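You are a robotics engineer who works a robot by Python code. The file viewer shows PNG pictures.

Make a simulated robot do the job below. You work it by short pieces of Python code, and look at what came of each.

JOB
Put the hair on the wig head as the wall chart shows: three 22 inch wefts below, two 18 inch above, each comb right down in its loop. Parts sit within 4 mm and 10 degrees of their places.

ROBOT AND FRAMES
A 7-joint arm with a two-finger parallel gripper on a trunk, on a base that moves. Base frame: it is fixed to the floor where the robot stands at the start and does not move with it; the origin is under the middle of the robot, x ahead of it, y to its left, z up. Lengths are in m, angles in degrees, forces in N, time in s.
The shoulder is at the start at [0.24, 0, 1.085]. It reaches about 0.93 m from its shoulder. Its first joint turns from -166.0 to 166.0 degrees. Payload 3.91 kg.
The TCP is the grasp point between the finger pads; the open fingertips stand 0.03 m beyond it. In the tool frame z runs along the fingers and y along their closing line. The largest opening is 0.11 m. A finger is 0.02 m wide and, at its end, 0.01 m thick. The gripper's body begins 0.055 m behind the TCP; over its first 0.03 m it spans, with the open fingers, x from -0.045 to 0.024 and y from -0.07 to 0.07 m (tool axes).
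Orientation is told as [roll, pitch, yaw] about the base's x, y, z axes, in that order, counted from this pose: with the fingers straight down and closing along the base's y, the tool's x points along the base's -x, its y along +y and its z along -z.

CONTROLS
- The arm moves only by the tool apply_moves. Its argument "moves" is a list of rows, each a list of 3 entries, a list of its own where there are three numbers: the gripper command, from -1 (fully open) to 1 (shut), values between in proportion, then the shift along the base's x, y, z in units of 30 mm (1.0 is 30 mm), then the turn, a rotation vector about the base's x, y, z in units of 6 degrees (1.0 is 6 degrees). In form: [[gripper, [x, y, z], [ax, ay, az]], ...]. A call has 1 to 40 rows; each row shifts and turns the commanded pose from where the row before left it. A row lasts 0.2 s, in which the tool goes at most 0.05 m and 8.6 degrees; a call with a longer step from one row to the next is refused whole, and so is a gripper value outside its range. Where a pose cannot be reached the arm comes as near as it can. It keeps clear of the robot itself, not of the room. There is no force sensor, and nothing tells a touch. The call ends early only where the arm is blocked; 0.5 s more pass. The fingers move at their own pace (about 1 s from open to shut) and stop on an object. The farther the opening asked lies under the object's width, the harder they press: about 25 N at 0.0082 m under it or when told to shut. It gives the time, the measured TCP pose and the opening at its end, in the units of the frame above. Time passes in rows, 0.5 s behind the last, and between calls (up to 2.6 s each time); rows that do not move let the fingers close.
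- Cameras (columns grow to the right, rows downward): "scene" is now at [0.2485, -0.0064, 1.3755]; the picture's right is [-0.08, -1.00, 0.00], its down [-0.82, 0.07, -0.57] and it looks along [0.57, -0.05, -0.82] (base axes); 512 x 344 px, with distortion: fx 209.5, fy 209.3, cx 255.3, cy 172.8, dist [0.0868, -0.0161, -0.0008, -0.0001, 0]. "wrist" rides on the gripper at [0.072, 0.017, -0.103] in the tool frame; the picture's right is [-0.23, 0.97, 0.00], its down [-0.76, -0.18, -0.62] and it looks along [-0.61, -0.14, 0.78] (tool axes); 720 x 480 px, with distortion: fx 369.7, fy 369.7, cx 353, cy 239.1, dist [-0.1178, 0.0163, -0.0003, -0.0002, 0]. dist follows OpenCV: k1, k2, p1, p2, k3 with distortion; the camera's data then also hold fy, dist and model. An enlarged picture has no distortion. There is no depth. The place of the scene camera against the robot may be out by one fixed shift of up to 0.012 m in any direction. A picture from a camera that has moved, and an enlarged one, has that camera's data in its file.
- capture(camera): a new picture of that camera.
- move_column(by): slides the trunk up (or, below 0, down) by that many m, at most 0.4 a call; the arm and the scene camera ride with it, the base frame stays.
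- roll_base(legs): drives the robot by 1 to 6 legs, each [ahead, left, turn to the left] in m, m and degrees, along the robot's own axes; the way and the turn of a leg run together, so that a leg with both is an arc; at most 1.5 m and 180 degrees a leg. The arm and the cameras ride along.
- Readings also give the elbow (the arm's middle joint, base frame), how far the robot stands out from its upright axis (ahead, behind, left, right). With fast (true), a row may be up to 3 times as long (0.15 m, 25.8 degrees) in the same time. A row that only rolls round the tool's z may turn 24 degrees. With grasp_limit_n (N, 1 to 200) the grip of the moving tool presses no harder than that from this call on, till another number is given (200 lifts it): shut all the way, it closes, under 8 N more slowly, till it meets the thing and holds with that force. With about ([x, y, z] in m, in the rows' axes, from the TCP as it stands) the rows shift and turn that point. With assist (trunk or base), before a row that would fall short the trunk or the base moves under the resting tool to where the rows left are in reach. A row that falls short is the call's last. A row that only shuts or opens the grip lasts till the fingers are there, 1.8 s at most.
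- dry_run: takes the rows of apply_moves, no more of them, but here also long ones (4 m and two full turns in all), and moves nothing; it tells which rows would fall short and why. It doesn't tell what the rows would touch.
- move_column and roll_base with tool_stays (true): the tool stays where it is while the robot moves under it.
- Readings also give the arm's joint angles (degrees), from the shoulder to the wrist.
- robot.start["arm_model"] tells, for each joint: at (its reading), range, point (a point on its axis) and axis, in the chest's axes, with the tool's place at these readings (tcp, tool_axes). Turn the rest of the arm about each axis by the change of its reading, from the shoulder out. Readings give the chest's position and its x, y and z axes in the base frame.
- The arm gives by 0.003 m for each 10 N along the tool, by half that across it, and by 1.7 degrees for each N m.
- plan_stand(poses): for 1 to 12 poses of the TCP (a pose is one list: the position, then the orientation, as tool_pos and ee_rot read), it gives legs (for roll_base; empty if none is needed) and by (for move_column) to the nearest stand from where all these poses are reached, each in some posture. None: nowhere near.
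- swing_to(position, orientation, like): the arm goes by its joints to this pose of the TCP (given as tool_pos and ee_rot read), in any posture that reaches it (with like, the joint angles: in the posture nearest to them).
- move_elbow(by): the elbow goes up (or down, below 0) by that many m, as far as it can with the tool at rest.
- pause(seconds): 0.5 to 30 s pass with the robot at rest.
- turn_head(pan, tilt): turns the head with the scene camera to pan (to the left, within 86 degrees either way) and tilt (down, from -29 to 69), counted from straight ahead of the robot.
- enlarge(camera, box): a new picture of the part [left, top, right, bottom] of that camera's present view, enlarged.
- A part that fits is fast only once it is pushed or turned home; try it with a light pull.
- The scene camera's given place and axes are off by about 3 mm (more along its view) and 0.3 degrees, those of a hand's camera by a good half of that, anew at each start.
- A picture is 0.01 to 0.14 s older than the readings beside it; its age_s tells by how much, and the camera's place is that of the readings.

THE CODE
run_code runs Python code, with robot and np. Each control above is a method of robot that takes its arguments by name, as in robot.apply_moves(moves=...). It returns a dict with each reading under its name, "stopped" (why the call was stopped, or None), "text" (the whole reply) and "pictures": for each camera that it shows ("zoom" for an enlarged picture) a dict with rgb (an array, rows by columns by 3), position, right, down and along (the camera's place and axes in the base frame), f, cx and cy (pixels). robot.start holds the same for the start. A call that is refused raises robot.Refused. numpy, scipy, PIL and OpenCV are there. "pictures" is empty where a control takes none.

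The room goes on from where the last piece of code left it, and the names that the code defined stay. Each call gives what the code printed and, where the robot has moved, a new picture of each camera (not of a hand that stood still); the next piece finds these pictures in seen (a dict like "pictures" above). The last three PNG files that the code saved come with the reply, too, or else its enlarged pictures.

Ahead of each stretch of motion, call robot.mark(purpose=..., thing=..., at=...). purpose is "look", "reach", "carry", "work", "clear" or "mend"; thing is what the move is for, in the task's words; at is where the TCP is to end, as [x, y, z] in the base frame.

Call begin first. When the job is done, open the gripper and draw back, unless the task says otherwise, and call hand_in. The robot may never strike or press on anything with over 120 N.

Request:
begin()

```text
The code runs in /workdir/runs/start0.
clock: 0.0
tool_pos: [0.4439, 0.1867, 1.2205]
ee_rot: [0.0, -0.1, 0.1]
opening: 0.1101
joint angles: [27.9, 115.4, -44.2, 116.7, -43.1, 112.7, -70.4]
elbow: [0.5291, -0.1268, 1.2634]
trunk travel left (down, up): [-0.6, 0.082]
robot x, y, heading: [0.0049, 0.0008, -0.1]
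stands out: [0.605, 0.34, 0.34, 0.34]
chest position: [0.1404, -0.0001, 1.0855]
chest axes: [[1.0, 0.0, 0.0], [0.0, 1.0, 0.0], [0.0, 0.0, 1.0]]
head pan, tilt: [-4.7, 55.2]
at 0 s; pictures: scene, wrist
```

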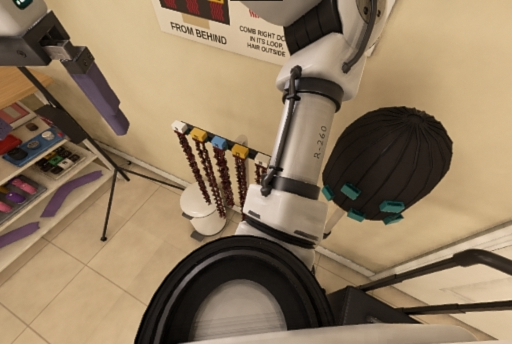

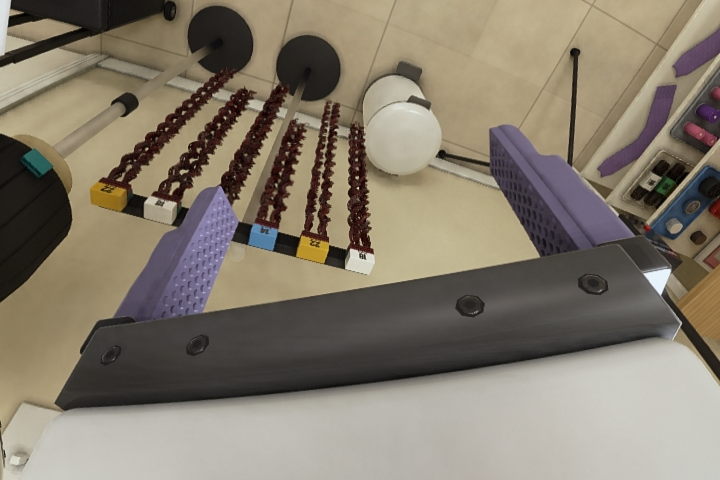

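```python
import pprint
s=robot.start
for k,v in s.items():
    if k!='pictures': print(k, ':', v)
for c,p in s['pictures'].items():
    print(c,{k:(v if k!='rgb' else v.shape) for k,v in p.items()})
from PIL import Image
def save(p,name,scale=1):
    im=Image.fromarray(p['rgb'] if isinstance(p,dict) else p)
    if scale!=1: im=im.resize((int(im.width*scale),int(im.height*scale)),Image.LANCZOS)
    im.save(name)
r=robot.enlarge(camera='scene',box=[140,0,310,110]); print(r['text']); z1=r['pictures']['zoom']; save(z1,'z1.png')
r=robot.enlarge(camera='scene',box=[300,90,480,240]); z2=r['pictures']['zoom']; save(z2,'z2.png')
r=robot.enlarge(camera='wrist',box=[70,50,400,290]); z3=r['pictures']['zoom']; save(z3,'z3.png')
print({k:(v if k!='rgb' else v.shape) for k,v in z3.items()})
```

```text
stopped : None
text : clock: 0.0
tool_pos: [0.4439, 0.1867, 1.2205]
ee_rot: [0.0, -0.1, 0.1]
opening: 0.1101
joint angles: [27.9, 115.4, -44.2, 116.7, -43.1, 112.7, -70.4]
elbow: [0.5291, -0.1268, 1.2634]
trunk travel left (down, up): [-0.6, 0.082]
robot x, y, heading: [0.0049, 0.0008, -0.1]
stands out: [0.605, 0.34, 0.34, 0.34]
chest position: [0.1404, -0.0001, 1.0855]
chest axes: [[1.0, 0.0, 0.0], [0.0, 1.0, 0.0], [0.0, 0.0, 1.0]]
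head pan, tilt: [-4.7, 55.2]
clock : 0.0
tool_pos : [0.4439, 0.1867, 1.2205]
ee_rot : [0.0, -0.1, 0.1]
opening : 0.1101
joint angles : [27.9, 115.4, -44.2, 116.7, -43.1, 112.7, -70.4]
elbow : [0.5291, -0.1268, 1.2634]
trunk travel left (down, up) : [-0.6, 0.082]
robot x, y, heading : [0.0049, 0.0008, -0.1]
stands out : [0.605, 0.34, 0.34, 0.34]
chest position : [0.1404, -0.0001, 1.0855]
chest axes : [[1.0, 0.0, 0.0], [0.0, 1.0, 0.0], [0.0, 0.0, 1.0]]
head pan, tilt : [-4.7, 55.2]
arm_model : {'at': [27.94, 115.38, -44.24, 116.73, -43.09, 112.66, -70.43], 'range': [[-164.0, 164.0], [-66.0, 124.0], [-147.0, 147.0], [2.0, 147.0], [-164.0, 164.0], [-115.0, 115.0], [-172.0, 172.0]], 'point': [[0.1, 0.0, 0.1], [0.1, 0.0, 0.0], [0.1862, -0.0457, 0.0463], [0.3893, -0.1256, 0.1771], [0.3797, -0.0267, 0.2453], [0.304, 0.1861, 0.3396], [0.304, 0.1861, 0.2696]], 'axis': [[0.0, 0.0, -1.0], [-0.4686, -0.8834, 0.0], [0.7982, -0.4234, 0.4286], [-0.5999, -0.4928, 0.6303], [-0.3093, 0.8694, 0.3853], [-0.9421, -0.3352, -0.0001], [0.0, 0.0001, -1.0]], 'slides': [False, False, False, False, False, False, False], 'tcp': [0.304, 0.1861, 0.1346], 'tool_axes': [[-1.0, -0.0002, 0.0], [-0.0002, 1.0, 0.0001], [0.0, 0.0001, -1.0]]}
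scene {'position': array([ 0.2485, -0.0064,  1.3755]), 'right': array([-0.0819, -0.9966,  0.    ]), 'down': array([-0.8183,  0.0672, -0.5709]), 'along': array([ 0.5689, -0.0468, -0.8211]), 'f': 209.5, 'cx': 255.3, 'cy': 172.8, 'fy': 209.3, 'dist': array([ 0.0868, -0.0161, -0.0008, -0.0001,  0.    ]), 'model': 'radial', 'age_s': 0.041, 'rgb': (344, 512, 3)}
wrist {'position': array([0.3704, 0.2025, 1.3232]), 'right': array([2.274e-01, 9.738e-01, 5.000e-04]), 'down': array([ 0.7616, -0.1781,  0.6231]), 'along': array([ 0.6069, -0.1413, -0.7822]), 'f': 369.7, 'cx': 353.0, 'cy': 239.1, 'fy': 369.7, 'dist': array([-0.1178,  0.0163, -0.0003, -0.0002,  0.    ]), 'model': 'radial', 'age_s': 0.042, 'rgb': (480, 720, 3)}
3.09 times; it has an f, cx and cy of its own
{'position': array([0.3704, 0.2025, 1.3232]), 'right': array([2.274e-01, 9.738e-01, 5.000e-04]), 'down': array([ 0.7616, -0.1781,  0.6231]), 'along': array([ 0.6069, -0.1413, -0.7822]), 'f': 669.0, 'cx': 602.2, 'cy': 382.3, 'age_s': 0.042, 'rgb': (482, 720, 3)}
at 0 s; pictures: z1.png, z2.png, z3.png
```

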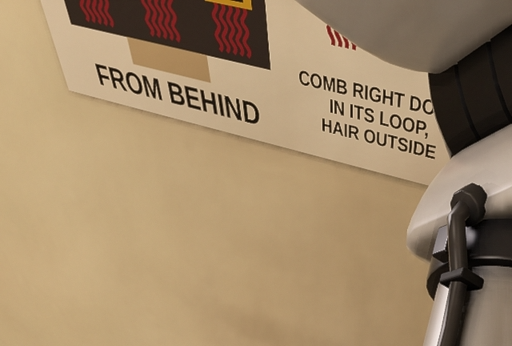

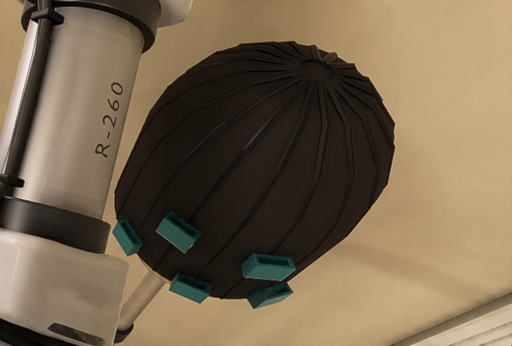

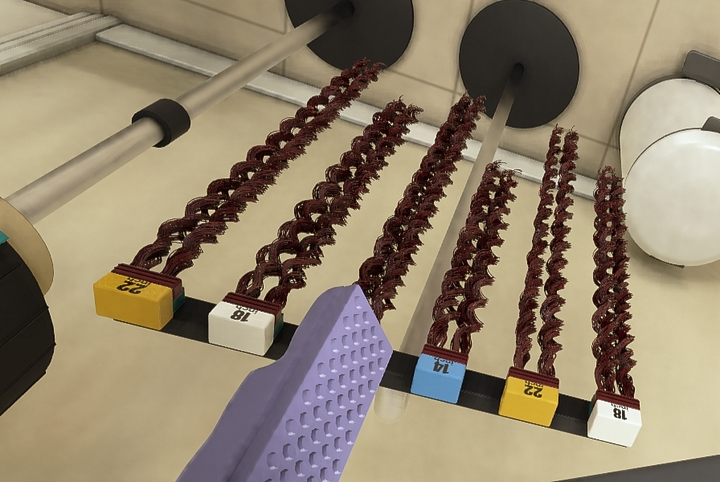

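```python
robot.mark(purpose="look", thing="wall chart", at=[0.4439,0.1867,1.2205])
r=robot.turn_head(pan=5,tilt=20); print(r['text'])
```

```text
clock: 1.4
tool_pos: [0.4439, 0.1867, 1.2205]
ee_rot: [0.0, -0.1, 0.1]
opening: 0.1101
joint angles: [27.9, 115.4, -44.2, 116.7, -43.1, 112.7, -70.4]
elbow: [0.5291, -0.1268, 1.2634]
trunk travel left (down, up): [-0.6, 0.082]
robot x, y, heading: [0.0049, 0.0008, -0.1]
stands out: [0.605, 0.34, 0.34, 0.34]
chest position: [0.1404, -0.0001, 1.0855]
chest axes: [[1.0, 0.0, 0.0], [0.0, 1.0, 0.0], [0.0, 0.0, 1.0]]
head pan, tilt: [5.1, 19.9]
at 1 s; pictures: scene, wrist
```

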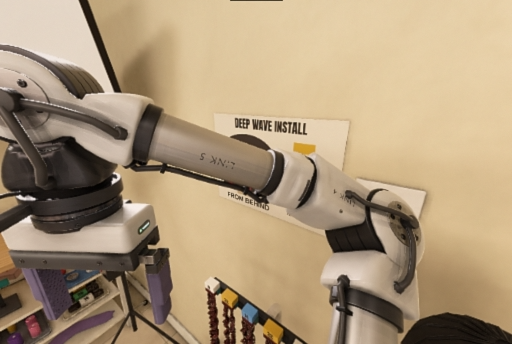

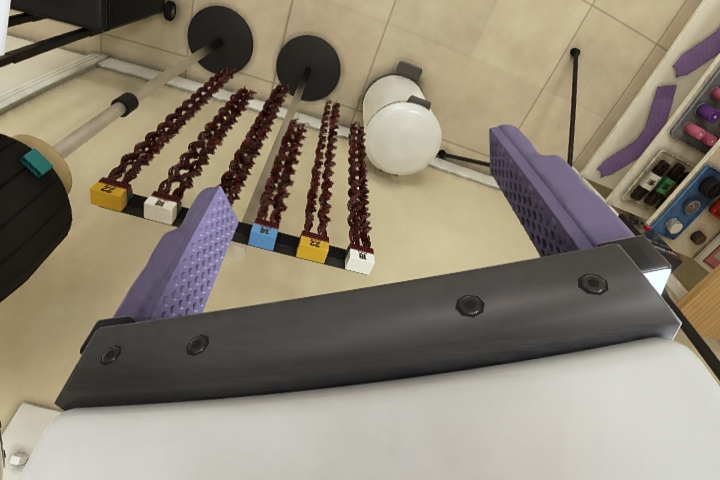

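```python
import cv2
from scipy.spatial.transform import Rotation as Rot
np.set_printoptions(precision=4,suppress=True,linewidth=160)
def Kd(p):
    K=np.array([[p['f'],0,p['cx']],[0,p.get('fy',p['f']),p['cy']],[0,0,1.]])
    d=np.array(p.get('dist',np.zeros(5)),float)
    return K,d
def Rc(p): return np.array([p['right'],p['down'],p['along']],float)
def ray(p,uv):
    K,d=Kd(p)
    n=cv2.undistortPointsIter(np.array([[uv]],float),K,d,None,None,(cv2.TERM_CRITERIA_COUNT|cv2.TERM_CRITERIA_EPS,100,1e-10))[0,0]
    v=Rc(p).T@np.array([n[0],n[1],1.]); return np.array(p['position'],float),v/np.linalg.norm(v)
def proj(p,X):
    X=np.atleast_2d(np.array(X,float)); K,d=Kd(p)
    c=(X-np.array(p['position']))@Rc(p).T
    return cv2.projectPoints(c,np.zeros(3),np.zeros(3),K,d)[0][:,0,:]
def tri(obs):
    A=np.zeros((3,3));b=np.zeros(3);rs=[]
    for p,uv in obs:
        o,v=ray(p,uv);M=np.eye(3)-np.outer(v,v);A+=M;b+=M@o;rs.append((o,M))
    X=np.linalg.solve(A,b)
    return X,[float(np.linalg.norm(M@(X-o))) for o,M in rs]
def onz(p,uv,z):
    o,v=ray(p,uv); return o+v*(z-o[2])/v[2]
S0=robot.start['pictures']['scene'];W0=robot.start['pictures']['wrist']
for a,b in [((179,126),(360,263)),((199,134),(313,251)),((219,142),(263,240)),((262,158),(160,211))]:
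    print(tri([(S0,a),(W0,b)]))
print(tri([(S0,(328,193)),(W0,(37,162))]),tri([(S0,(351,190)),(W0,(37,162))]))
S1=seen['scene']
r=robot.enlarge(camera='scene',box=[205,105,365,240]); save(r['pictures']['zoom'],'z1.png',1.5)
r=robot.enlarge(camera='scene',box=[195,265,315,344]); save(r['pictures']['zoom'],'z2.png',1.5)
print(S1['position'],S1['along'])
```

```text
(array([0.6462, 0.1461, 1.017 ]), [0.002471582152590494, 0.002471582152590734])
(array([0.6208, 0.0983, 1.0124]), [0.002396374313915959, 0.0023963743139160617])
(array([0.5919, 0.0505, 1.0131]), [0.0015324863379383873, 0.0015324863379383917])
(array([ 0.5323, -0.0435,  1.0142]), [0.004080813851147096, 0.0040808138511472325])
(array([ 0.4528, -0.1764,  0.9823]), [0.003184182754439434, 0.003184182754439446]) (array([ 0.4746, -0.2485,  0.9276]), [0.014164428949717372, 0.014164428949717443])
[0.274  0.0092 1.4337] [ 0.9364  0.0829 -0.3409]
at 1 s; pictures: z1.png, z2.png
```

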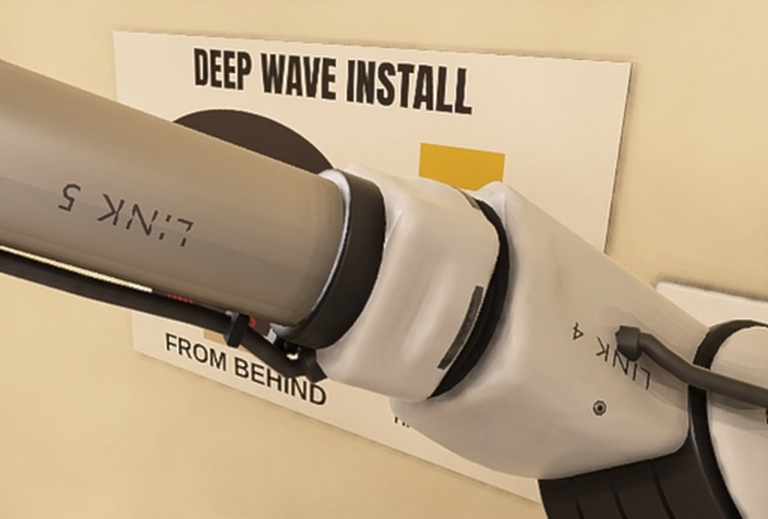

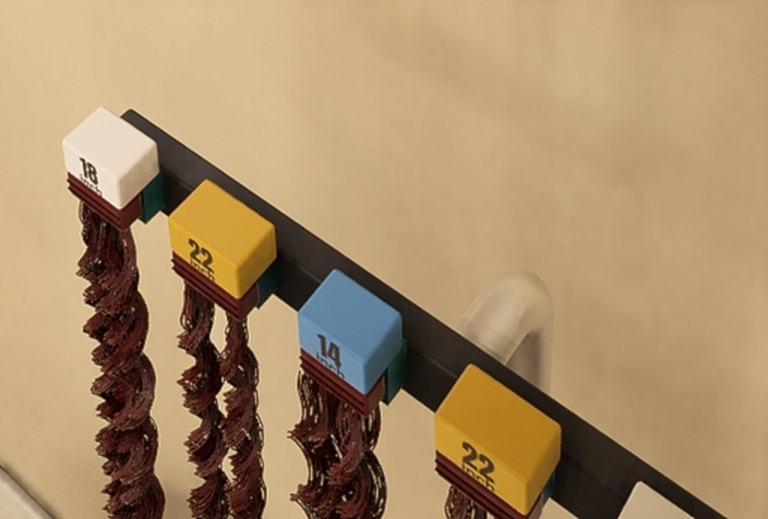

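```python
PICS={}
def zoom(cam,box,name=None,scale=1):
    r=robot.enlarge(camera=cam,box=[int(b) for b in box]); p=r['pictures']['zoom']
    if name: PICS[name]=p; save(p,name+'.png',scale)
    return p
PICS['S0']=S0;PICS['W0']=W0;PICS['S1']=S1;PICS['S0head']=z2;PICS['W0rack']=z3
zoom('wrist',[80,160,200,240],'w0a')
zoom('wrist',[240,200,380,290],'w0b')
zoom('wrist',[0,120,120,200],'w0c')
for n in ['w0a','w0b','w0c']: print(PICS[n]['f'],PICS[n]['rgb'].shape)
```

```text
1925.6 (482, 720, 3)
1880.6 (482, 720, 3)
1670.2 (482, 720, 3)
at 1 s; pictures: w0a.png, w0b.png, w0c.png
```

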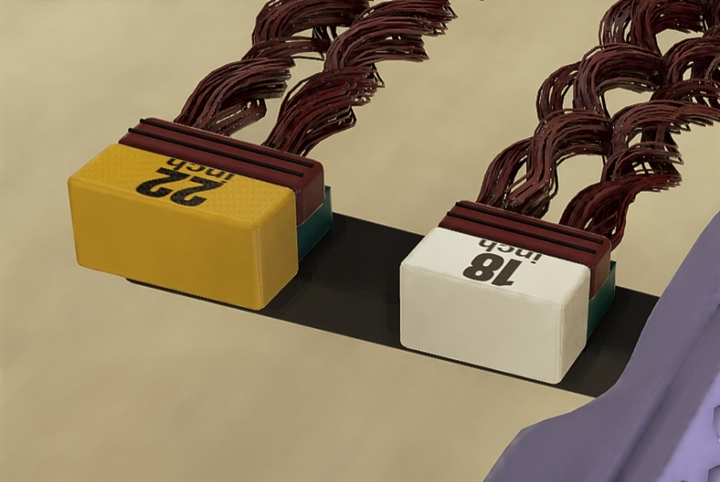

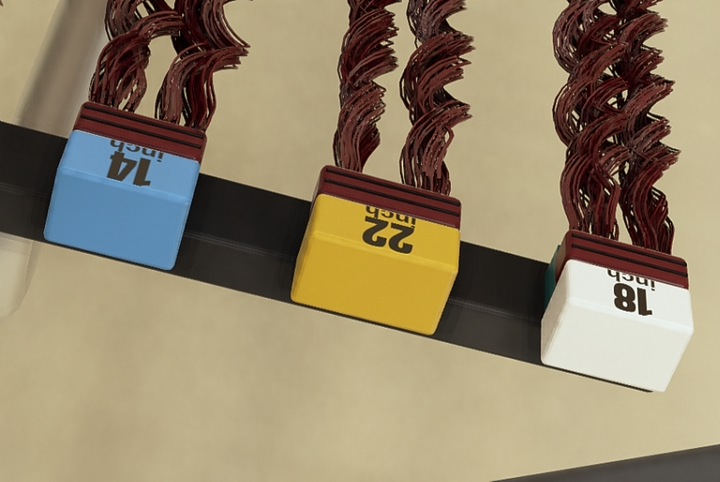

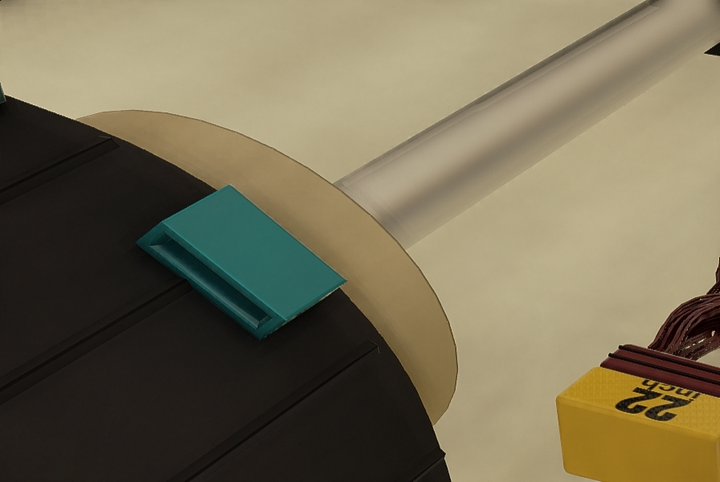

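```python
robot.mark(purpose="look", thing="loops on the wig head", at=[0.4439,0.1867,1.2205])
r=robot.turn_head(pan=-50,tilt=52); print(r['text'])
```

```text
clock: 3.0
tool_pos: [0.4439, 0.1867, 1.2205]
ee_rot: [0.0, -0.1, 0.1]
opening: 0.1101
joint angles: [27.9, 115.4, -44.2, 116.7, -43.1, 112.7, -70.4]
elbow: [0.5291, -0.1268, 1.2634]
trunk travel left (down, up): [-0.6, 0.082]
robot x, y, heading: [0.0049, 0.0008, -0.1]
stands out: [0.605, 0.34, 0.34, 0.34]
chest position: [0.1404, -0.0001, 1.0855]
chest axes: [[1.0, 0.0, 0.0], [0.0, 1.0, 0.0], [0.0, 0.0, 1.0]]
head pan, tilt: [-50.0, 52.1]
at 3 s; pictures: scene, wrist
```

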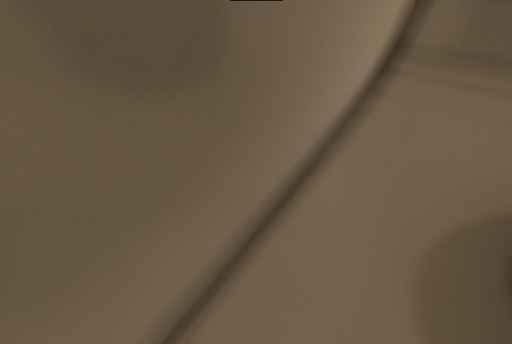

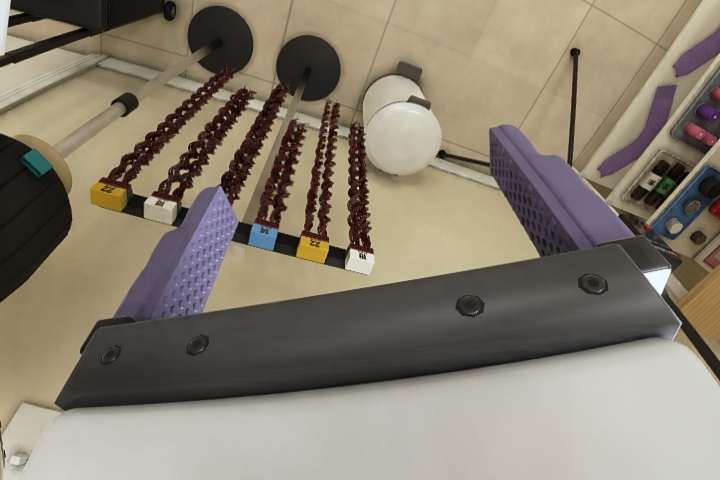

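```python
print({k:v for k,v in seen['scene'].items() if k!='rgb'})
robot.mark(purpose="look", thing="loops on the wig head", at=[0.4439,0.1867,1.2205])
r=robot.turn_head(pan=-20,tilt=42); print(r['text'])
print({k:v for k,v in r['pictures']['scene'].items() if k!='rgb'} if r['pictures'] else None)
```

```text
{'position': array([ 0.2229, -0.0632,  1.3799]), 'right': array([-0.7664, -0.6424,  0.    ]), 'down': array([-0.5067,  0.6045, -0.6146]), 'along': array([ 0.3948, -0.471 , -0.7888]), 'f': 209.5, 'cx': 255.3, 'cy': 172.8, 'fy': 209.3, 'dist': array([ 0.0868, -0.0161, -0.0008, -0.0001,  0.    ]), 'model': 'radial', 'age_s': 0.05}
clock: 4.4
tool_pos: [0.4439, 0.1867, 1.2205]
ee_rot: [0.0, -0.1, 0.1]
opening: 0.1101
joint angles: [27.9, 115.4, -44.2, 116.7, -43.1, 112.7, -70.4]
elbow: [0.5291, -0.1268, 1.2634]
trunk travel left (down, up): [-0.6, 0.082]
robot x, y, heading: [0.0049, 0.0008, -0.1]
stands out: [0.605, 0.34, 0.34, 0.34]
chest position: [0.1404, -0.0001, 1.0855]
chest axes: [[1.0, 0.0, 0.0], [0.0, 1.0, 0.0], [0.0, 0.0, 1.0]]
head pan, tilt: [-20.0, 42.0]
None
at 4 s; pictures: scene, wrist
```

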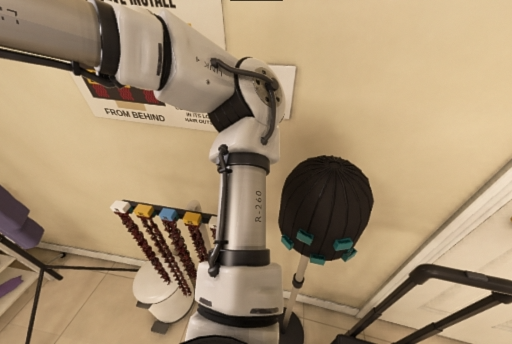

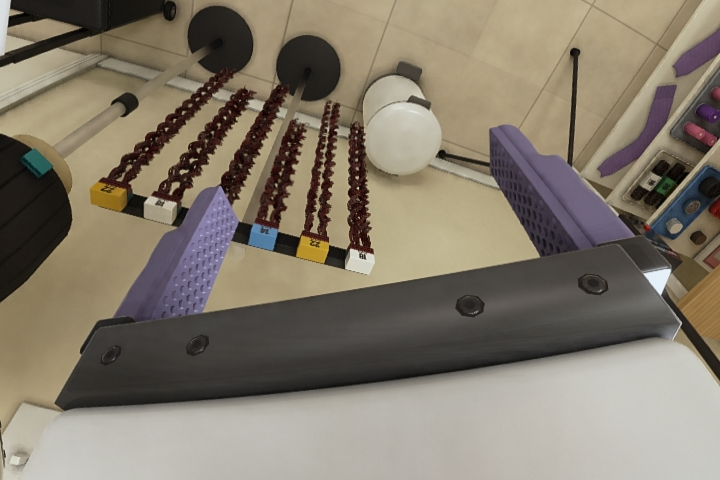

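```python
PICS['S2']=seen['scene']
print({k:v for k,v in seen['scene'].items() if k!='rgb'})
zoom('scene',[276,216,362,274],'s2a',2)
zoom('scene',[105,185,215,260],'s2b',2)
zoom('scene',[240,145,410,300],'s2c',2)
for n in ['s2a','s2b','s2c']: print(PICS[n]['f'],PICS[n]['rgb'].shape)
```

```text
{'position': array([ 0.2569, -0.0316,  1.3952]), 'right': array([-0.342 , -0.9397,  0.    ]), 'down': array([-0.6293,  0.2291, -0.7426]), 'along': array([ 0.6978, -0.254 , -0.6697]), 'f': 209.5, 'cx': 255.3, 'cy': 172.8, 'fy': 209.3, 'dist': array([ 0.0868, -0.0161, -0.0008, -0.0001,  0.    ]), 'model': 'radial', 'age_s': 0.03}
1266.1 (346, 512, 3)
977.0 (346, 512, 3)
477.2 (346, 512, 3)
at 4 s; pictures: s2a.png, s2b.png, s2c.png
```

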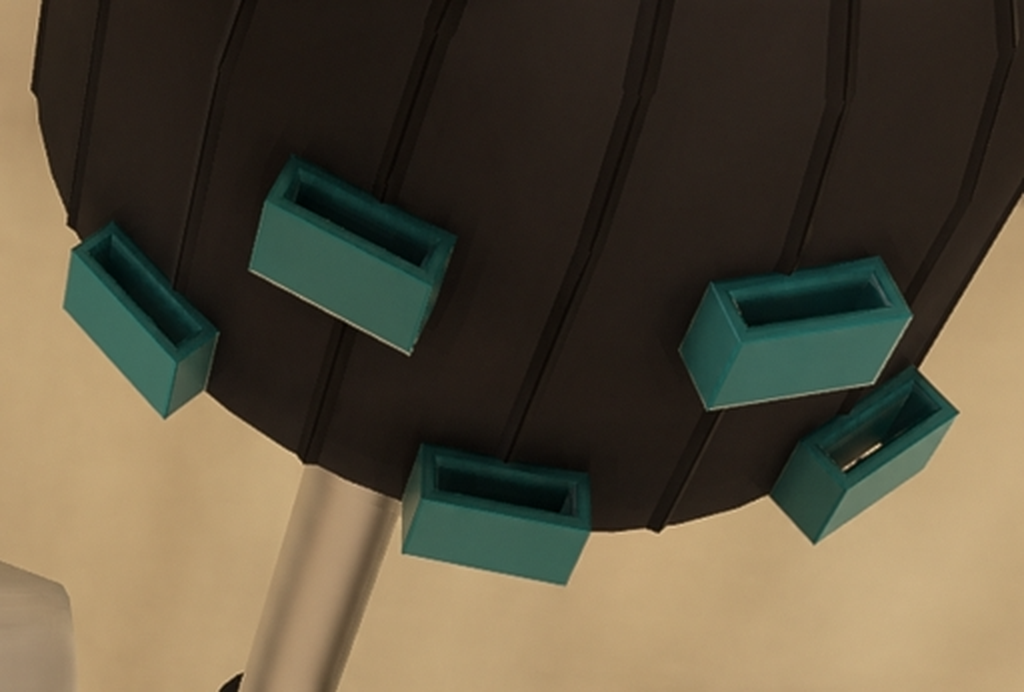

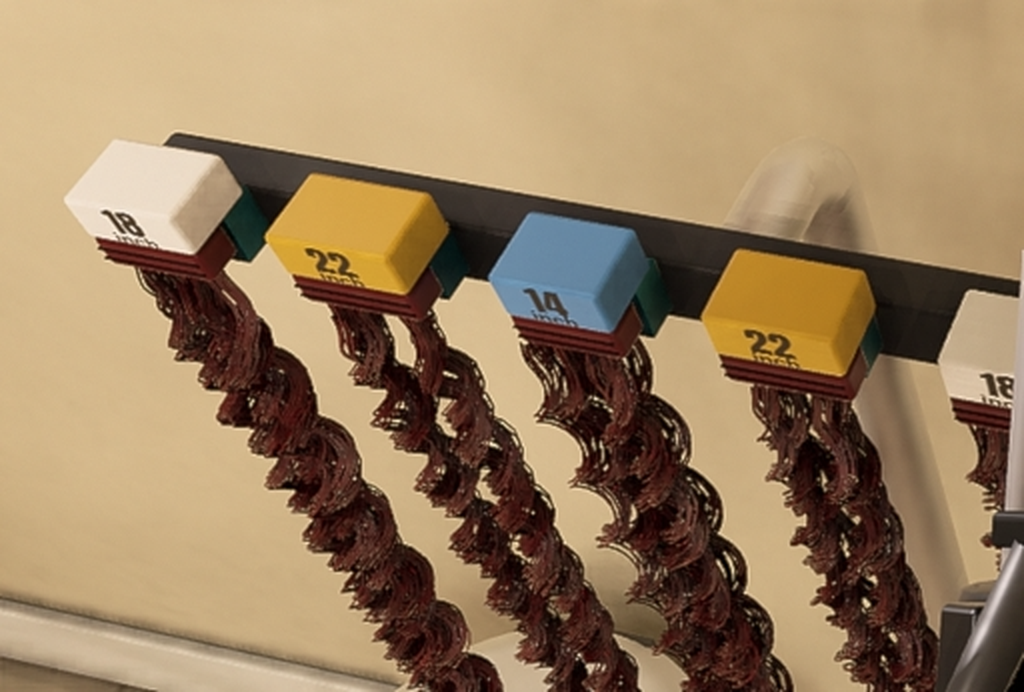

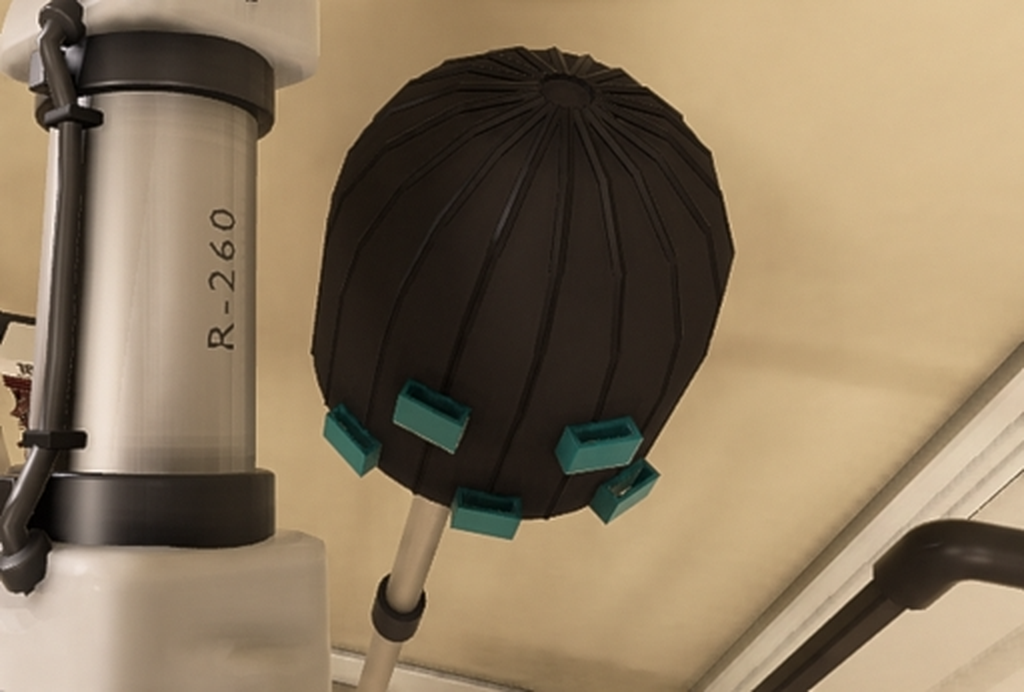

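```python
from scipy.optimize import least_squares
def un(uv,s): return (np.array(uv,float)+0.5)/s-0.5
# loop frame: x = radially inward, y = left (seen from outside), z = up ; origin centre of top face
def corner(nm,dims):
    w,d,h=dims
    return np.array([{'F':-d/2,'B':d/2}[nm[1]],{'L':w/2,'R':-w/2}[nm[2]],{'t':0,'b':-h}[nm[0]]])
obsL={'L0':{'tBL':(111,222),'tFL':(73,250),'tFR':(178,365),'tBR':(220,333),'bFL':(63,306),'bFR':(165,419),'bBR':(206,388)},
'U0':{'tBL':(293,155),'tFL':(264,203),'tFR':(433,287),'tBR':(458,238),'bFL':(249,270),'bFR':(411,354)},
'L1':{'tBL':(421,444),'tFR':(590,519),'tBR':(590,474),'bFL':(402,552),'bFR':(566,585)},
'U1':{'tBL':(711,283),'tFL':(741,340),'tFR':(912,315),'tBR':(879,257),'bBL':(678,349),'bFL':(707,411),'bFR':(874,384)},
'L2':{'tBL':(803,441),'tFL':(846,486),'tFR':(959,411),'tBR':(916,366),'bBL':(770,494),'bFL':(814,544),'bFR':(924,469)}}
obsW={'tBR':(137,243),'tFR':(163,222),'tFL':(286,320),'tBL':(262,339),'bFR':(229,184),'bFL':(347,281)}
names=list(obsL)
def RL(yaw,pitch,roll=0): return Rot.from_euler('ZYX',[yaw,pitch,roll],degrees=True).as_matrix()
def res(x):
    dims=x[:3];out=[]
    for i,n in enumerate(names):
        t=x[3+5*i:6+5*i];R=RL(*x[6+5*i:8+5*i])
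        for c,uv in obsL[n].items():
            out+=list(proj(PICS['s2a'],t+R@corner(c,dims))[0]-un(uv,2))
        if n=='L0':
            for c,uv in obsW.items():
                out+=list(proj(PICS['w0c'],t+R@corner(c,dims)+x[-3:])[0]-np.array(uv))
    out+=list(x[-3:]/0.005)
    return np.array(out)
x0=[.03,.01,.018]
for n,yaw in zip(names,[-70,-50,-30,-10,10]):
    x0+=list(onz(PICS['s2a'],un(obsL[n]['tBL'],2),0.99 if n[0]=='L' else 1.03))+[yaw,0]
x0+=[0,0,0]
f=least_squares(res,x0,x_scale='jac');x=f.x
print(np.sqrt(np.mean(f.fun**2)),x[:3],x[-3:])
for i,n in enumerate(names): print(n,x[3+5*i:8+5*i])
AM=robot.start['arm_model']
def fk(q,chest=np.array([0.1404,0,1.0855]),full=False):
    R=np.eye(3);t=np.zeros(3);pts=[]
    for i in range(7):
        a=np.array(AM['axis'][i]);a=a/np.linalg.norm(a);p=np.array(AM['point'][i])
        pts.append(R@p+t+chest)
        Ri=Rot.from_rotvec(a*np.radians(q[i]-AM['at'][i])).as_matrix()
        t=t+R@(p-Ri@p);R=R@Ri
    P=R@np.array(AM['tcp'])+t+chest;Rt=R@np.array(AM['tool_axes']).T
    return (P,Rt,pts) if full else (P,Rt)
print(fk([0]*7,full=True))
```

```text
0.6727334841229805 [0.0265 0.0094 0.0191] [-0.0015 -0.0011 -0.0067]
L0 [  0.4526  -0.1738   0.9985 -73.474   -0.2711]
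U0 [  0.421   -0.1868   1.0615 -52.372   -0.3903]
L1 [  0.4021  -0.2146   0.9966 -31.2322   3.7593]
U1 [  0.3875  -0.2419   1.061  -10.9442   0.6705]
L2 [ 0.3883 -0.2772  0.9992  9.531   0.1914]
(array([ 0.2403, -0.    ,  0.1605]), array([[-1.    ,  0.0002, -0.    ],
       [ 0.0002,  1.    , -0.0001],
       [ 0.    , -0.0001, -1.    ]]), [array([0.2404, 0.    , 1.1855]), array([0.2404, 0.    , 1.0855]), array([0.2404, 0.    , 0.9775]), array([0.2756, 0.    , 0.7255]), array([0.2403, 0.    , 0.6103]), array([0.2403, 0.    , 0.3655]), array([0.2403, 0.    , 0.2955])])
at 4 s; pictures: none, as the robot has not moved
```

```python
LO={n:x[3+5*i:7+5*i].copy() for i,n in enumerate(names)}
# block rough fit from wrist zooms + scene zoom
ob={0:[('w0b',{'tFL':(694,333),'tBL':(664,393),'tBR':(541,363),'tFR':(563,302)}),('s2b',{'tFL':un((65,199),2),'tBL':un((113,140),2),'tBR':un((222,156),2),'tFR':un((173,217),2)})],
1:[('w0b',{'tFL':(459,271),'tBL':(434,336),'tBR':(291,301),'tFR':(311,236)}),('s2b',{'tFL':un((265,234),2),'tBL':un((311,173),2),'tBR':un((430,192),2),'tFR':un((388,256),2)})],
2:[('w0b',{'tFL':(193,202),'tBL':(173,271),'tBR':(43,239),'tFR':(58,170)}),('s2b',{'tFL':un((489,275),2),'tBL':un((528,212),2),'tBR':un((635,229),2),'tFR':un((598,293),2)})]}
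for k,v in ob.items():
    P={}
    for c in v[0][1]:
        X,e=tri([(PICS[n],d[c]) for n,d in v]);P[c]=X
    print(k,np.mean(list(P.values()),0),np.linalg.norm(P['tFL']-P['tFR']),np.linalg.norm(P['tFL']-P['tBL']),e)
for c in [(68,180),(77,265),(262,311),(255,224)]: print(onz(PICS['w0a'],c,1.017))
for c in [(400,262),(401,346),(559,385),(562,302)]: print(onz(PICS['w0a'],c,1.017))
print('trolley handle',tri([(S0,(470,256)),(PICS['S2'],(425,271))]))
print('floor things', onz(W0,(220,40),0.01),onz(W0,(308,68),0.01),onz(W0,(170,10),0.03),onz(W0,(575,51),0.0),onz(S0,(104,239),0),onz(S0,(0,283),0),onz(S0,(115,172),0))
def Rtool(yaw,tilt):
    return Rot.from_euler('ZY',[yaw,-tilt],degrees=True).as_matrix()@np.diag([-1.,1,-1])
RNG=np.array(AM['range'])
def ik(P,Rt,chest,q0,head=0,w=1e-3):
    Rh=Rot.from_euler('z',head,degrees=True).as_matrix()
    Pl=Rh.T@(P-chest);Rl=Rh.T@Rt
    def r(q):
        p,R=fk(q,np.zeros(3));return np.r_[(p-Pl)*100,Rot.from_matrix(R@Rl.T).as_rotvec()*30,w*(q-q0)*0.3]
    f=least_squares(r,np.clip(q0,RNG[:,0]+1,RNG[:,1]-1),bounds=(RNG[:,0],RNG[:,1]))
    return f.x,np.linalg.norm(f.fun[:6]),Rh@fk(f.x,np.zeros(3),True)[2][3]+chest
TG={'R0':([.646,.146,1.008],-31),'R5':([.503,-.09,1.008],-31)}
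for n in names: TG[n]=(LO[n][:3]+[0,0,.01],LO[n][3])
for bx,by,dz in [(-.2,0,0),(-.3,0,0),(-.3,0,-.1)]:
  print('base',bx,by,dz)
  for q0 in ([0,20,0,110,0,-80,0],[30,90,-70,110,-30,90,-70],[0,20,0,110,160,80,160]):
    print(' seed',q0)
    for n,(p,yaw) in TG.items():
        Rt=Rtool(yaw,50);q,e,el=ik(np.array(p)-0.022*Rt[:,2],Rt,np.array([.1404+bx,by,1.0855+dz]),np.array(q0,float))
        print('  ',n,np.round(q),round(e,2),np.round(el,2))
```

```text
0 [0.6465 0.1457 1.0219] 0.03012688649476671 0.017847119677419154 [0.0024383592347955413, 0.002438359234795621]
1 [0.6188 0.0989 1.0205] 0.03215267638839608 0.018753472023604414 [0.0025110508497732803, 0.0025110508497734395]
2 [0.5904 0.0515 1.019 ] 0.027847200141503013 0.018204133814876525 [0.002740858935345082, 0.002740858935345022]
[ 0.4837 -0.0978  1.017 ]
[ 0.4999 -0.1088  1.017 ]
[ 0.517  -0.0815  1.017 ]
[ 0.4996 -0.0705  1.017 ]
[ 0.5131 -0.0493  1.017 ]
[ 0.5303 -0.0603  1.017 ]
[ 0.5458 -0.0355  1.017 ]
[ 0.5282 -0.0245  1.017 ]
trolley handle (array([ 0.3523, -0.556 ,  0.7933]), [0.001550098538934556, 0.001550098538934553])
floor things [ 0.473  -0.2707  0.01  ] [ 0.6336 -0.0147  0.01  ] [ 0.3419 -0.3834  0.03  ] [0.7646 0.8969 0.    ] [0.7704 0.9107 0.    ] [0.5808 1.3695 0.    ] [1.2975 0.9987 0.    ]
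base -0.2 0 0
 seed [0, 20, 0, 110, 0, -80, 0]
   R0 [ -20.   48.  -10.  100.  -37. -113.   33.] 0.0 [0.31 0.1  0.87]
   R5 [ -24.   36.   25.  139.  -39. -115.   -8.] 0.0 [0.26 0.08 0.81]
   L0 [ -16.   38.   19.  130.  -69. -115.   12.] 0.0 [0.28 0.06 0.82]
   U0 [ -20.   51.   29.  141.  -64. -115.  -22.] 0.0 [0.33 0.09 0.88]
   L1 [-46. 103.  77. 147. -60. -73. -80.] 1.43 [0.31 0.23 1.17]
   U1 [  82.   52.  -31.  142.   62. -115.   24.] 0.0 [ 0.1  -0.3   0.89]
   L2 [  78.   37.  -19.  132.   68. -115.  -10.] 0.0 [ 0.1  -0.24  0.82]
 seed [30, 90, -70, 110, -30, 90, -70]
   R0 [  21.  118. -105.  100. -112.   87.  -69.] 0.0 [ 0.35 -0.08  1.25]
   R5 [  72.  112.  -85.  139. -121.   86.  -76.] 0.0 [ 0.17 -0.31  1.22]
   L0 [  68.  123.  -94.  130. -102.  101.  -47.] 0.0 [ 0.19 -0.27  1.28]
   U0 [  88.  113.  -70.  141. -108.  100.  -74.] 0.0 [ 0.08 -0.33  1.23]
   L1 [ 107.  103.  -77.  147. -120.   74.  -99.] 1.43 [-0.03 -0.34  1.17]
   U1 [ 111.   78.  -57.  142. -103.   80. -143.] 0.0 [-0.06 -0.34  1.03]
   L2 [ 122.   83.  -74.  135.  -90.   58. -172.] 2.58 [-0.12 -0.32  1.05]
 seed [0, 20, 0, 110, 160, 80, 160]
   R0 [-78.  97.  85. 107.  90.  42. 172.] 4.31 [0.15 0.34 1.13]
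   R5 [-24.  36.  25. 139. 141. 115. 172.] 0.0 [0.26 0.08 0.81]
   L0 [-59.  83.  74. 134.  90.  58. 172.] 3.72 [0.25 0.29 1.05]
   U0 [-20.  51.  29. 141. 116. 115. 158.] 0.0 [0.33 0.09 0.88]
   L1 [-42.  89.  73. 147. 123.  85. 107.] 1.43 [0.33 0.22 1.09]
   U1 [-21.  95.  64. 142. 118. 115.  84.] 0.0 [0.39 0.1  1.13]
   L2 [ -8. 108.  85. 132. 112. 115.  53.] 0.0 [0.38 0.01 1.2 ]
base -0.3 0 0
 seed [0, 20, 0, 110, 0, -80, 0]
   R0 [ -18.   58.   -9.   77.  -32. -100.   39.] 0.0 [0.25 0.1  0.93]
   R5 [  -0.   39.    0.  120.  -25. -112.   11.] 0.0 [0.2  0.   0.83]
   L0 [  -5.   43.    7.  111.  -60. -115.   26.] 0.0 [0.21 0.02 0.85]
   U0 [  -8.   49.   17.  124.  -51. -115.   -2.] 0.0 [0.23 0.03 0.87]
   L1 [  -2.   37.   25.  134.  -21. -115.  -13.] 0.0 [ 0.18 -0.01  0.82]
   U1 [  63.   51.  -26.  130.   43. -115.   16.] 0.0 [ 0.09 -0.26  0.88]
   L2 [  53.   39.   -6.  121.   50. -115.  -17.] 0.0 [ 0.1  -0.2   0.83]
 seed [30, 90, -70, 110, -30, 90, -70]
   R0 [  12.  115. -112.   77. -111.   79.  -81.] 0.0 [ 0.27 -0.04  1.22]
   R5 [  61.  115.  -93.  120. -121.   78.  -81.] 0.0 [ 0.13 -0.27  1.24]
   L0 [  55.  123. -104.  111. -103.   96.  -54.] 0.0 [ 0.14 -0.23  1.28]
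   U0 [  76.  121.  -83.  124. -110.   89.  -75.] 0.0 [ 0.05 -0.29  1.27]
   L1 [  91.  105.  -84.  134. -125.   74.  -95.] 0.0 [-0.03 -0.35  1.18]
   U1 [ 101.   92.  -68.  130. -108.   68. -136.] 0.0 [-0.1  -0.36  1.11]
   L2 [ 108.   91.  -79.  122.  -90.   49. -172.] 0.73 [-0.14 -0.35  1.1 ]
 seed [0, 20, 0, 110, 160, 80, 160]
   R0 [-65.  99.  90.  91.  90.  38. 172.] 6.31 [0.12 0.31 1.14]
   R5 [-31.  46.  36. 120. 137.  99. 172.] 0.0 [0.19 0.13 0.86]
   L0 [-54.  96.  83. 122.  90.  44. 172.] 7.1 [0.18 0.27 1.12]
   U0 [-20.  53.  29. 124. 121. 107. 172.] 0.0 [0.23 0.09 0.89]
   L1 [ -2.  37.  26. 134. 159. 115. 167.] 0.0 [ 0.18 -0.01  0.82]
   U1 [-20.  78.  60. 130. 137. 115. 110.] 0.0 [0.29 0.09 1.03]
   L2 [-13.  94.  81. 121. 130. 115.  75.] 0.0 [0.3  0.04 1.12]
base -0.3 0 -0.1
 seed [0, 20, 0, 110, 0, -80, 0]
   R0 [ -17.   71.   -9.   71.  -31. -105.   36.] 0.0 [0.27 0.11 0.9 ]
   R5 [ -13.   56.   14.  115.  -39. -115.   -4.] 0.0 [0.25 0.06 0.81]
   L0 [ -10.   58.   12.  105.  -70. -115.   15.] 0.0 [0.26 0.05 0.83]
   U0 [ -12.   67.   20.  116.  -63. -115.  -12.] 0.0 [0.28 0.06 0.87]
   L1 [ -15.   63.   37.  129.  -45. -115.  -35.] 0.0 [0.27 0.07 0.85]
   U1 [  66.   70.  -27.  121.   58. -115.   27.] 0.0 [ 0.1  -0.31  0.89]
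   L2 [  61.   56.  -14.  115.   62. -115.   -3.] 0.0 [ 0.1  -0.27  0.81]
 seed [30, 90, -70, 110, -30, 90, -70]
   R0 [  12.  122. -109.   71. -104.   82.  -91.] 0.0 [ 0.25 -0.03  1.16]
   R5 [  64.  121.  -82.  115. -109.   80.  -90.] 0.0 [ 0.1  -0.26  1.18]
   L0 [  59.  124.  -90.  105. -102.  105.  -65.] 0.0 [ 0.13 -0.24  1.19]
   U0 [  78.  124.  -71.  116. -102.   95.  -86.] 0.0 [ 0.04 -0.28  1.2 ]
   L1 [  91.  107.  -68.  129. -111.   81. -105.] 0.0 [-0.03 -0.34  1.1 ]
   U1 [  95.   96.  -54.  121.  -98.   78. -140.] 0.0 [-0.06 -0.36  1.04]
   L2 [  97.   82.  -57.  116.  -90.   74. -172.] 0.48 [-0.08 -0.36  0.95]
 seed [0, 20, 0, 110, 160, 80, 160]
   R0 [-63.  98.  75.  87.  90.  54. 172.] 7.08 [0.13 0.3  1.04]
   R5 [-18.  57.  20. 115. 136. 112. 172.] 0.0 [0.25 0.09 0.82]
   L0 [-41.  79.  53. 114.  90.  80. 172.] 6.83 [0.23 0.21 0.93]
   U0 [-12.  67.  20. 116. 117. 115. 168.] 0.0 [0.28 0.06 0.87]
   L1 [-15.  63.  37. 129. 135. 115. 145.] 0.0 [0.27 0.07 0.85]
   U1 [-19.  93.  52. 121. 122. 115. 109.] 0.0 [0.29 0.09 1.02]
   L2 [-13. 105.  73. 115. 118. 115.  80.] 0.0 [0.28 0.04 1.09]
at 4 s; pictures: none, as the robot has not moved
```

```python
for bx,by in [(-.36,0.0),(-.35,.1),(-.33,.15)]:
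    print('base',bx,by)
    for n,(p,yaw) in TG.items():
        Rt=Rtool(yaw,60);q,e,el=ik(np.array(p)-0.026*Rt[:,2],Rt,np.array([.1404+bx,by,1.0855]),np.array([10,30,0,110,0,-80,0],float))
        print('  ',n,np.round(q),round(e,2),np.round(el,2))
robot.mark(purpose="look", thing="floor behind the robot", at=[0.4439,0.1867,1.2205])
r=robot.turn_head(pan=85,tilt=55)
```

```text
base -0.36 0.0
   R0 [-15.  62. -14.  65. -34. -87.  46.] 0.0 [0.2  0.1  0.95]
   R5 [  2.  38.  -5. 114. -26. -96.  17.] 0.0 [ 0.13 -0.01  0.82]
   L0 [   5.   45.   -9.  100.  -56. -110.   39.] 0.0 [ 0.16 -0.02  0.85]
   U0 [   7.   45.   -4.  118.  -41. -109.   16.] 0.0 [ 0.16 -0.03  0.85]
   L1 [  14.   31.    4.  130.  -13. -101.    3.] 0.0 [ 0.09 -0.06  0.79]
   U1 [  25.   42.    9.  127.   16. -111.  -10.] 0.0 [ 0.12 -0.12  0.84]
   L2 [  32.   38.   15.  116.   40. -108.  -28.] 0.0 [ 0.09 -0.14  0.82]
base -0.35 0.1
   R0 [ -8.  55. -11.  78. -32. -87.  36.] 0.0 [0.2  0.15 0.91]
   R5 [ 11.  38.   1. 114. -17. -93.   9.] 0.0 [0.13 0.05 0.82]
   L0 [  12.   44.   -4.  101.  -51. -102.   33.] 0.0 [0.16 0.05 0.85]
   U0 [  16.   45.    2.  116.  -32. -104.   10.] 0.0 [0.16 0.02 0.86]
   L1 [ 24.  34.   9. 124.  -2. -97.  -5.] 0.0 [0.1  0.   0.81]
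   U1 [  34.   46.   13.  116.   23. -108.  -18.] 0.0 [ 0.12 -0.06  0.86]
   L2 [  40.   45.   18.  102.   42. -108.  -38.] 0.0 [ 0.1  -0.09  0.86]
base -0.33 0.15
   R0 [ -4.  51.  -8.  86. -30. -88.  31.] 0.0 [0.21 0.18 0.89]
   R5 [ 15.  37.   3. 115. -12. -93.   4.] 0.0 [0.15 0.08 0.82]
   L0 [ 16.  43.  -1. 103. -48. -99.  29.] 0.0 [0.17 0.08 0.85]
   U0 [  21.   45.    5.  116.  -27. -102.    6.] 0.0 [0.17 0.05 0.86]
   L1 [ 29.  35.  12. 121.   3. -96.  -9.] 0.0 [0.11 0.03 0.81]
   U1 [  39.   48.   15.  112.   26. -108.  -23.] 0.0 [ 0.13 -0.04  0.87]
   L2 [  44.   49.   20.   95.   43. -109.  -43.] 0.0 [ 0.11 -0.06  0.87]
at 7 s; pictures: scene, wrist
```

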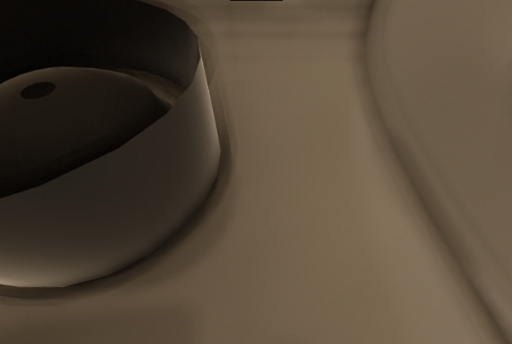

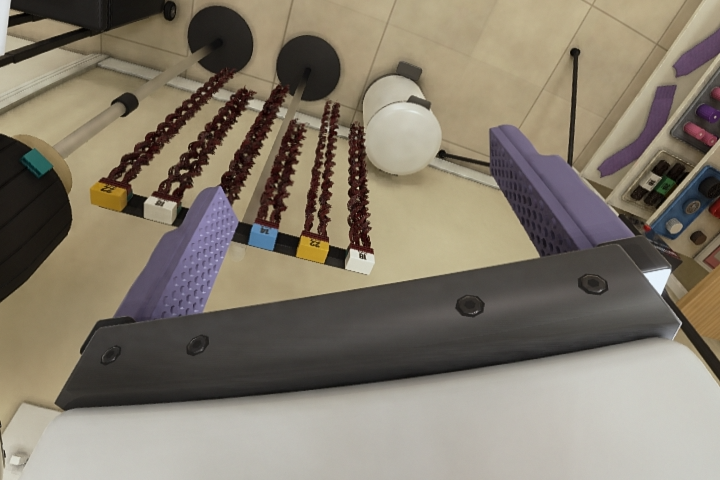

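```python
robot.mark(purpose="look", thing="floor behind the robot", at=[0.4439,0.1867,1.2205])
r=robot.turn_head(pan=85,tilt=28)
```

```text
at 8 s; pictures: scene, wrist
```

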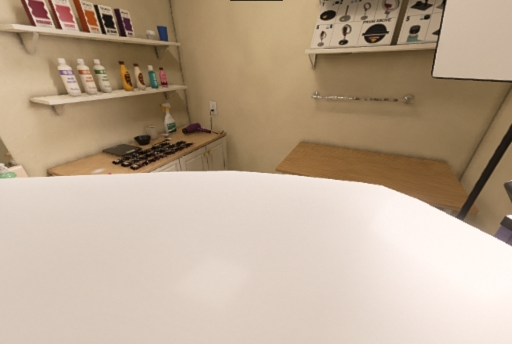

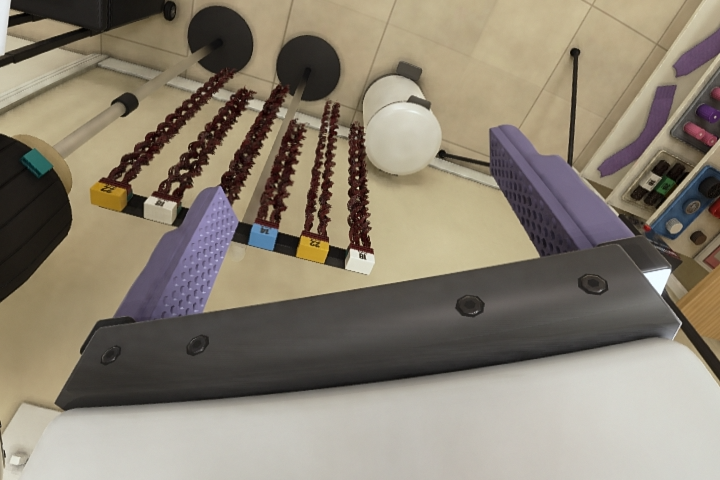

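```python
p=seen['scene'];print(onz(p,(50,172),0.85),onz(p,(225,135),0.85),onz(p,(278,168),0.8))
robot.mark(purpose="reach", thing="22 inch weft", at=[0.08,0.287,1.22])
r=robot.turn_head(pan=-22,tilt=30)
r=robot.roll_base(legs=[[-0.36,0.10,0]]); print(r['text'])
```

```text
[-0.8416  1.2691  0.85  ] [0.0739 1.8766 0.85  ] [0.4355 1.3089 0.8   ]
clock: 12.7
tool_pos: [0.0868, 0.2852, 1.2184]
ee_rot: [-0.1, 0.0, -0.2]
opening: 0.1101
joint angles: [27.9, 115.4, -44.2, 116.7, -43.1, 112.7, -70.4]
elbow: [0.1702, -0.0243, 1.2625]
trunk travel left (down, up): [-0.6, 0.082]
robot x, y, heading: [-0.3594, 0.1013, -0.3]
stands out: [0.606, 0.34, 0.34, 0.34]
chest position: [-0.2183, 0.0996, 1.0851]
chest axes: [[1.0, -0.003, -0.0007], [0.003, 1.0, 0.0], [0.0007, 0.0, 1.0]]
head pan, tilt: [-22.0, 30.1]
at 13 s; pictures: scene, wrist
```

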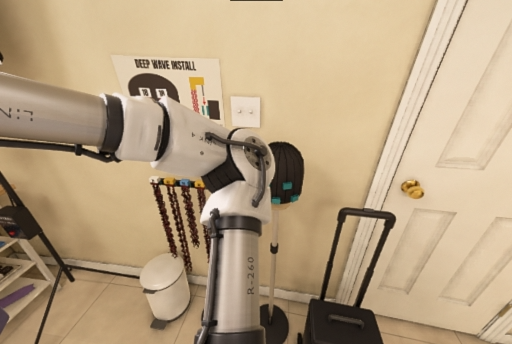

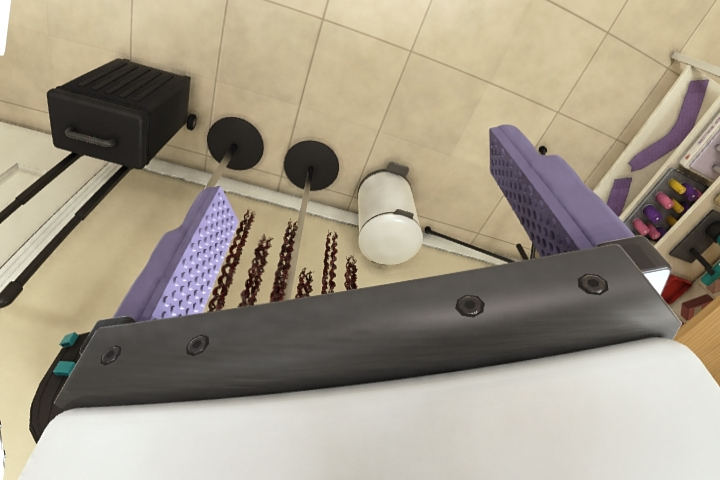

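```python
PICS['S3']=seen['scene']
CH=np.array([-0.2183,0.0996,1.0851])
qa=np.array(r['joint angles'])
for so,dz in [(0.12,0.0),(0.16,0.0),(0.2,0.02)]:
    Rt=Rtool(-31,60);P=np.array([.500,-.09,1.008+dz])-(0.026+so)*Rt[:,2]
    qb,e,el=ik(P,Rt,CH,np.array([10,30,0,110,0,-80,0],float));print(P,np.round(qb),e,el)
    for s in np.linspace(0,1,11):
        p,R,pts=fk(qa+(qb-qa)*s,CH,True);print('   ',np.round(p,3),np.round(p+.03*R[:,2],3),np.round(pts[3],2),np.round(pts[5],2))
print(Rot.from_matrix(Rt@np.diag([-1.,1,-1])).as_euler('xyz',degrees=True))
```

```text
[ 0.3916 -0.0249  1.081 ] [   8.   41.   -2.  129.  -22. -111.    6.] 1.0853184461262497e-05 [0.1413 0.0667 0.8354]
    [0.086 0.286 1.22 ] [0.086 0.286 1.19 ] [ 0.17 -0.03  1.26] [0.09 0.29 1.43]
    [0.045 0.347 1.245] [0.037 0.36  1.219] [ 0.19 -0.03  1.22] [0.1  0.26 1.42]
    [0.013 0.379 1.314] [-0.001  0.401  1.299] [ 0.21 -0.02  1.18] [0.11 0.23 1.42]
    [0.009 0.371 1.405] [-0.008  0.395  1.405] [ 0.22 -0.02  1.13] [0.13 0.21 1.4 ]
    [0.044 0.323 1.49 ] [0.029 0.344 1.505] [ 0.23 -0.01  1.09] [0.15 0.18 1.39]
    [0.116 0.245 1.542] [0.108 0.258 1.568] [0.23 0.   1.04] [0.17 0.16 1.37]
    [0.211 0.155 1.54 ] [0.214 0.158 1.57 ] [0.22 0.02 1.  ] [0.19 0.13 1.34]
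    [0.307 0.072 1.479] [0.322 0.066 1.504] [0.21 0.03 0.95] [0.21 0.11 1.3 ]
    [0.38  0.01  1.366] [ 0.403 -0.002  1.381] [0.19 0.04 0.91] [0.22 0.1  1.27]
    [ 0.411 -0.022  1.224] [ 0.437 -0.037  1.224] [0.17 0.05 0.87] [0.23 0.08 1.23]
    [ 0.392 -0.025  1.081] [ 0.414 -0.038  1.066] [0.14 0.07 0.84] [0.24 0.07 1.18]
[ 0.3619 -0.007   1.101 ] [  -3.   43.    6.  133.  -31. -115.   -2.] 3.025489771786386e-05 [0.1539 0.1113 0.8471]
    [0.086 0.286 1.22 ] [0.086 0.286 1.19 ] [ 0.17 -0.03  1.26] [0.09 0.29 1.43]
    [0.038 0.351 1.248] [0.03  0.364 1.222] [ 0.19 -0.02  1.22] [0.09 0.26 1.43]
    [-0.004  0.382  1.32 ] [-0.019  0.404  1.305] [ 0.21 -0.01  1.18] [0.1  0.23 1.42]
    [-0.02   0.369  1.414] [-0.038  0.393  1.415] [0.23 0.   1.14] [0.11 0.21 1.41]
    [0.005 0.314 1.503] [-0.012  0.333  1.518] [0.23 0.02 1.1 ] [0.12 0.18 1.4 ]
    [0.07  0.23  1.556] [0.06  0.24  1.582] [0.24 0.03 1.05] [0.14 0.16 1.38]
    [0.163 0.138 1.555] [0.164 0.138 1.585] [0.23 0.05 1.01] [0.16 0.14 1.35]
    [0.261 0.058 1.494] [0.274 0.049 1.52 ] [0.22 0.07 0.96] [0.18 0.12 1.32]
    [0.339 0.005 1.382] [ 0.36  -0.01   1.397] [0.2  0.09 0.92] [0.19 0.11 1.28]
    [ 0.375 -0.016  1.242] [ 0.401 -0.032  1.242] [0.18 0.1  0.88] [0.2  0.09 1.24]
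    [ 0.362 -0.007  1.101] [ 0.384 -0.02   1.086] [0.15 0.11 0.85] [0.21 0.08 1.2 ]
[0.3322 0.0108 1.141 ] [ -20.   53.   18.  136.  -46. -115.  -17.] 4.046037835023818e-05 [0.1739 0.1928 0.8933]
    [0.086 0.286 1.22 ] [0.086 0.286 1.19 ] [ 0.17 -0.03  1.26] [0.09 0.29 1.43]
    [0.029 0.356 1.253] [0.023 0.37  1.227] [ 0.19 -0.01  1.23] [0.07 0.26 1.43]
    [-0.028  0.388  1.33 ] [-0.042  0.409  1.315] [0.21 0.01 1.19] [0.07 0.24 1.43]
    [-0.061  0.367  1.429] [-0.081  0.39   1.429] [0.23 0.03 1.16] [0.07 0.21 1.43]
    [-0.054  0.3    1.521] [-0.074  0.317  1.536] [0.24 0.06 1.12] [0.08 0.19 1.42]
    [-0.001  0.204  1.578] [-0.015  0.21   1.604] [0.24 0.08 1.08] [0.1  0.16 1.4 ]
    [0.088 0.105 1.58 ] [0.085 0.099 1.609] [0.24 0.11 1.04] [0.12 0.14 1.38]
    [0.191 0.026 1.522] [0.199 0.011 1.547] [0.23 0.13 1.  ] [0.13 0.13 1.35]
    [ 0.279 -0.016  1.414] [ 0.298 -0.036  1.428] [0.22 0.16 0.97] [0.15 0.11 1.32]
    [ 0.33  -0.019  1.277] [ 0.354 -0.038  1.277] [0.2  0.18 0.93] [0.17 0.11 1.28]
    [0.332 0.011 1.141] [ 0.355 -0.003  1.126] [0.17 0.19 0.89] [0.18 0.1  1.24]
[  0. -60. -31.]
at 13 s; pictures: none, as the robot has not moved
```

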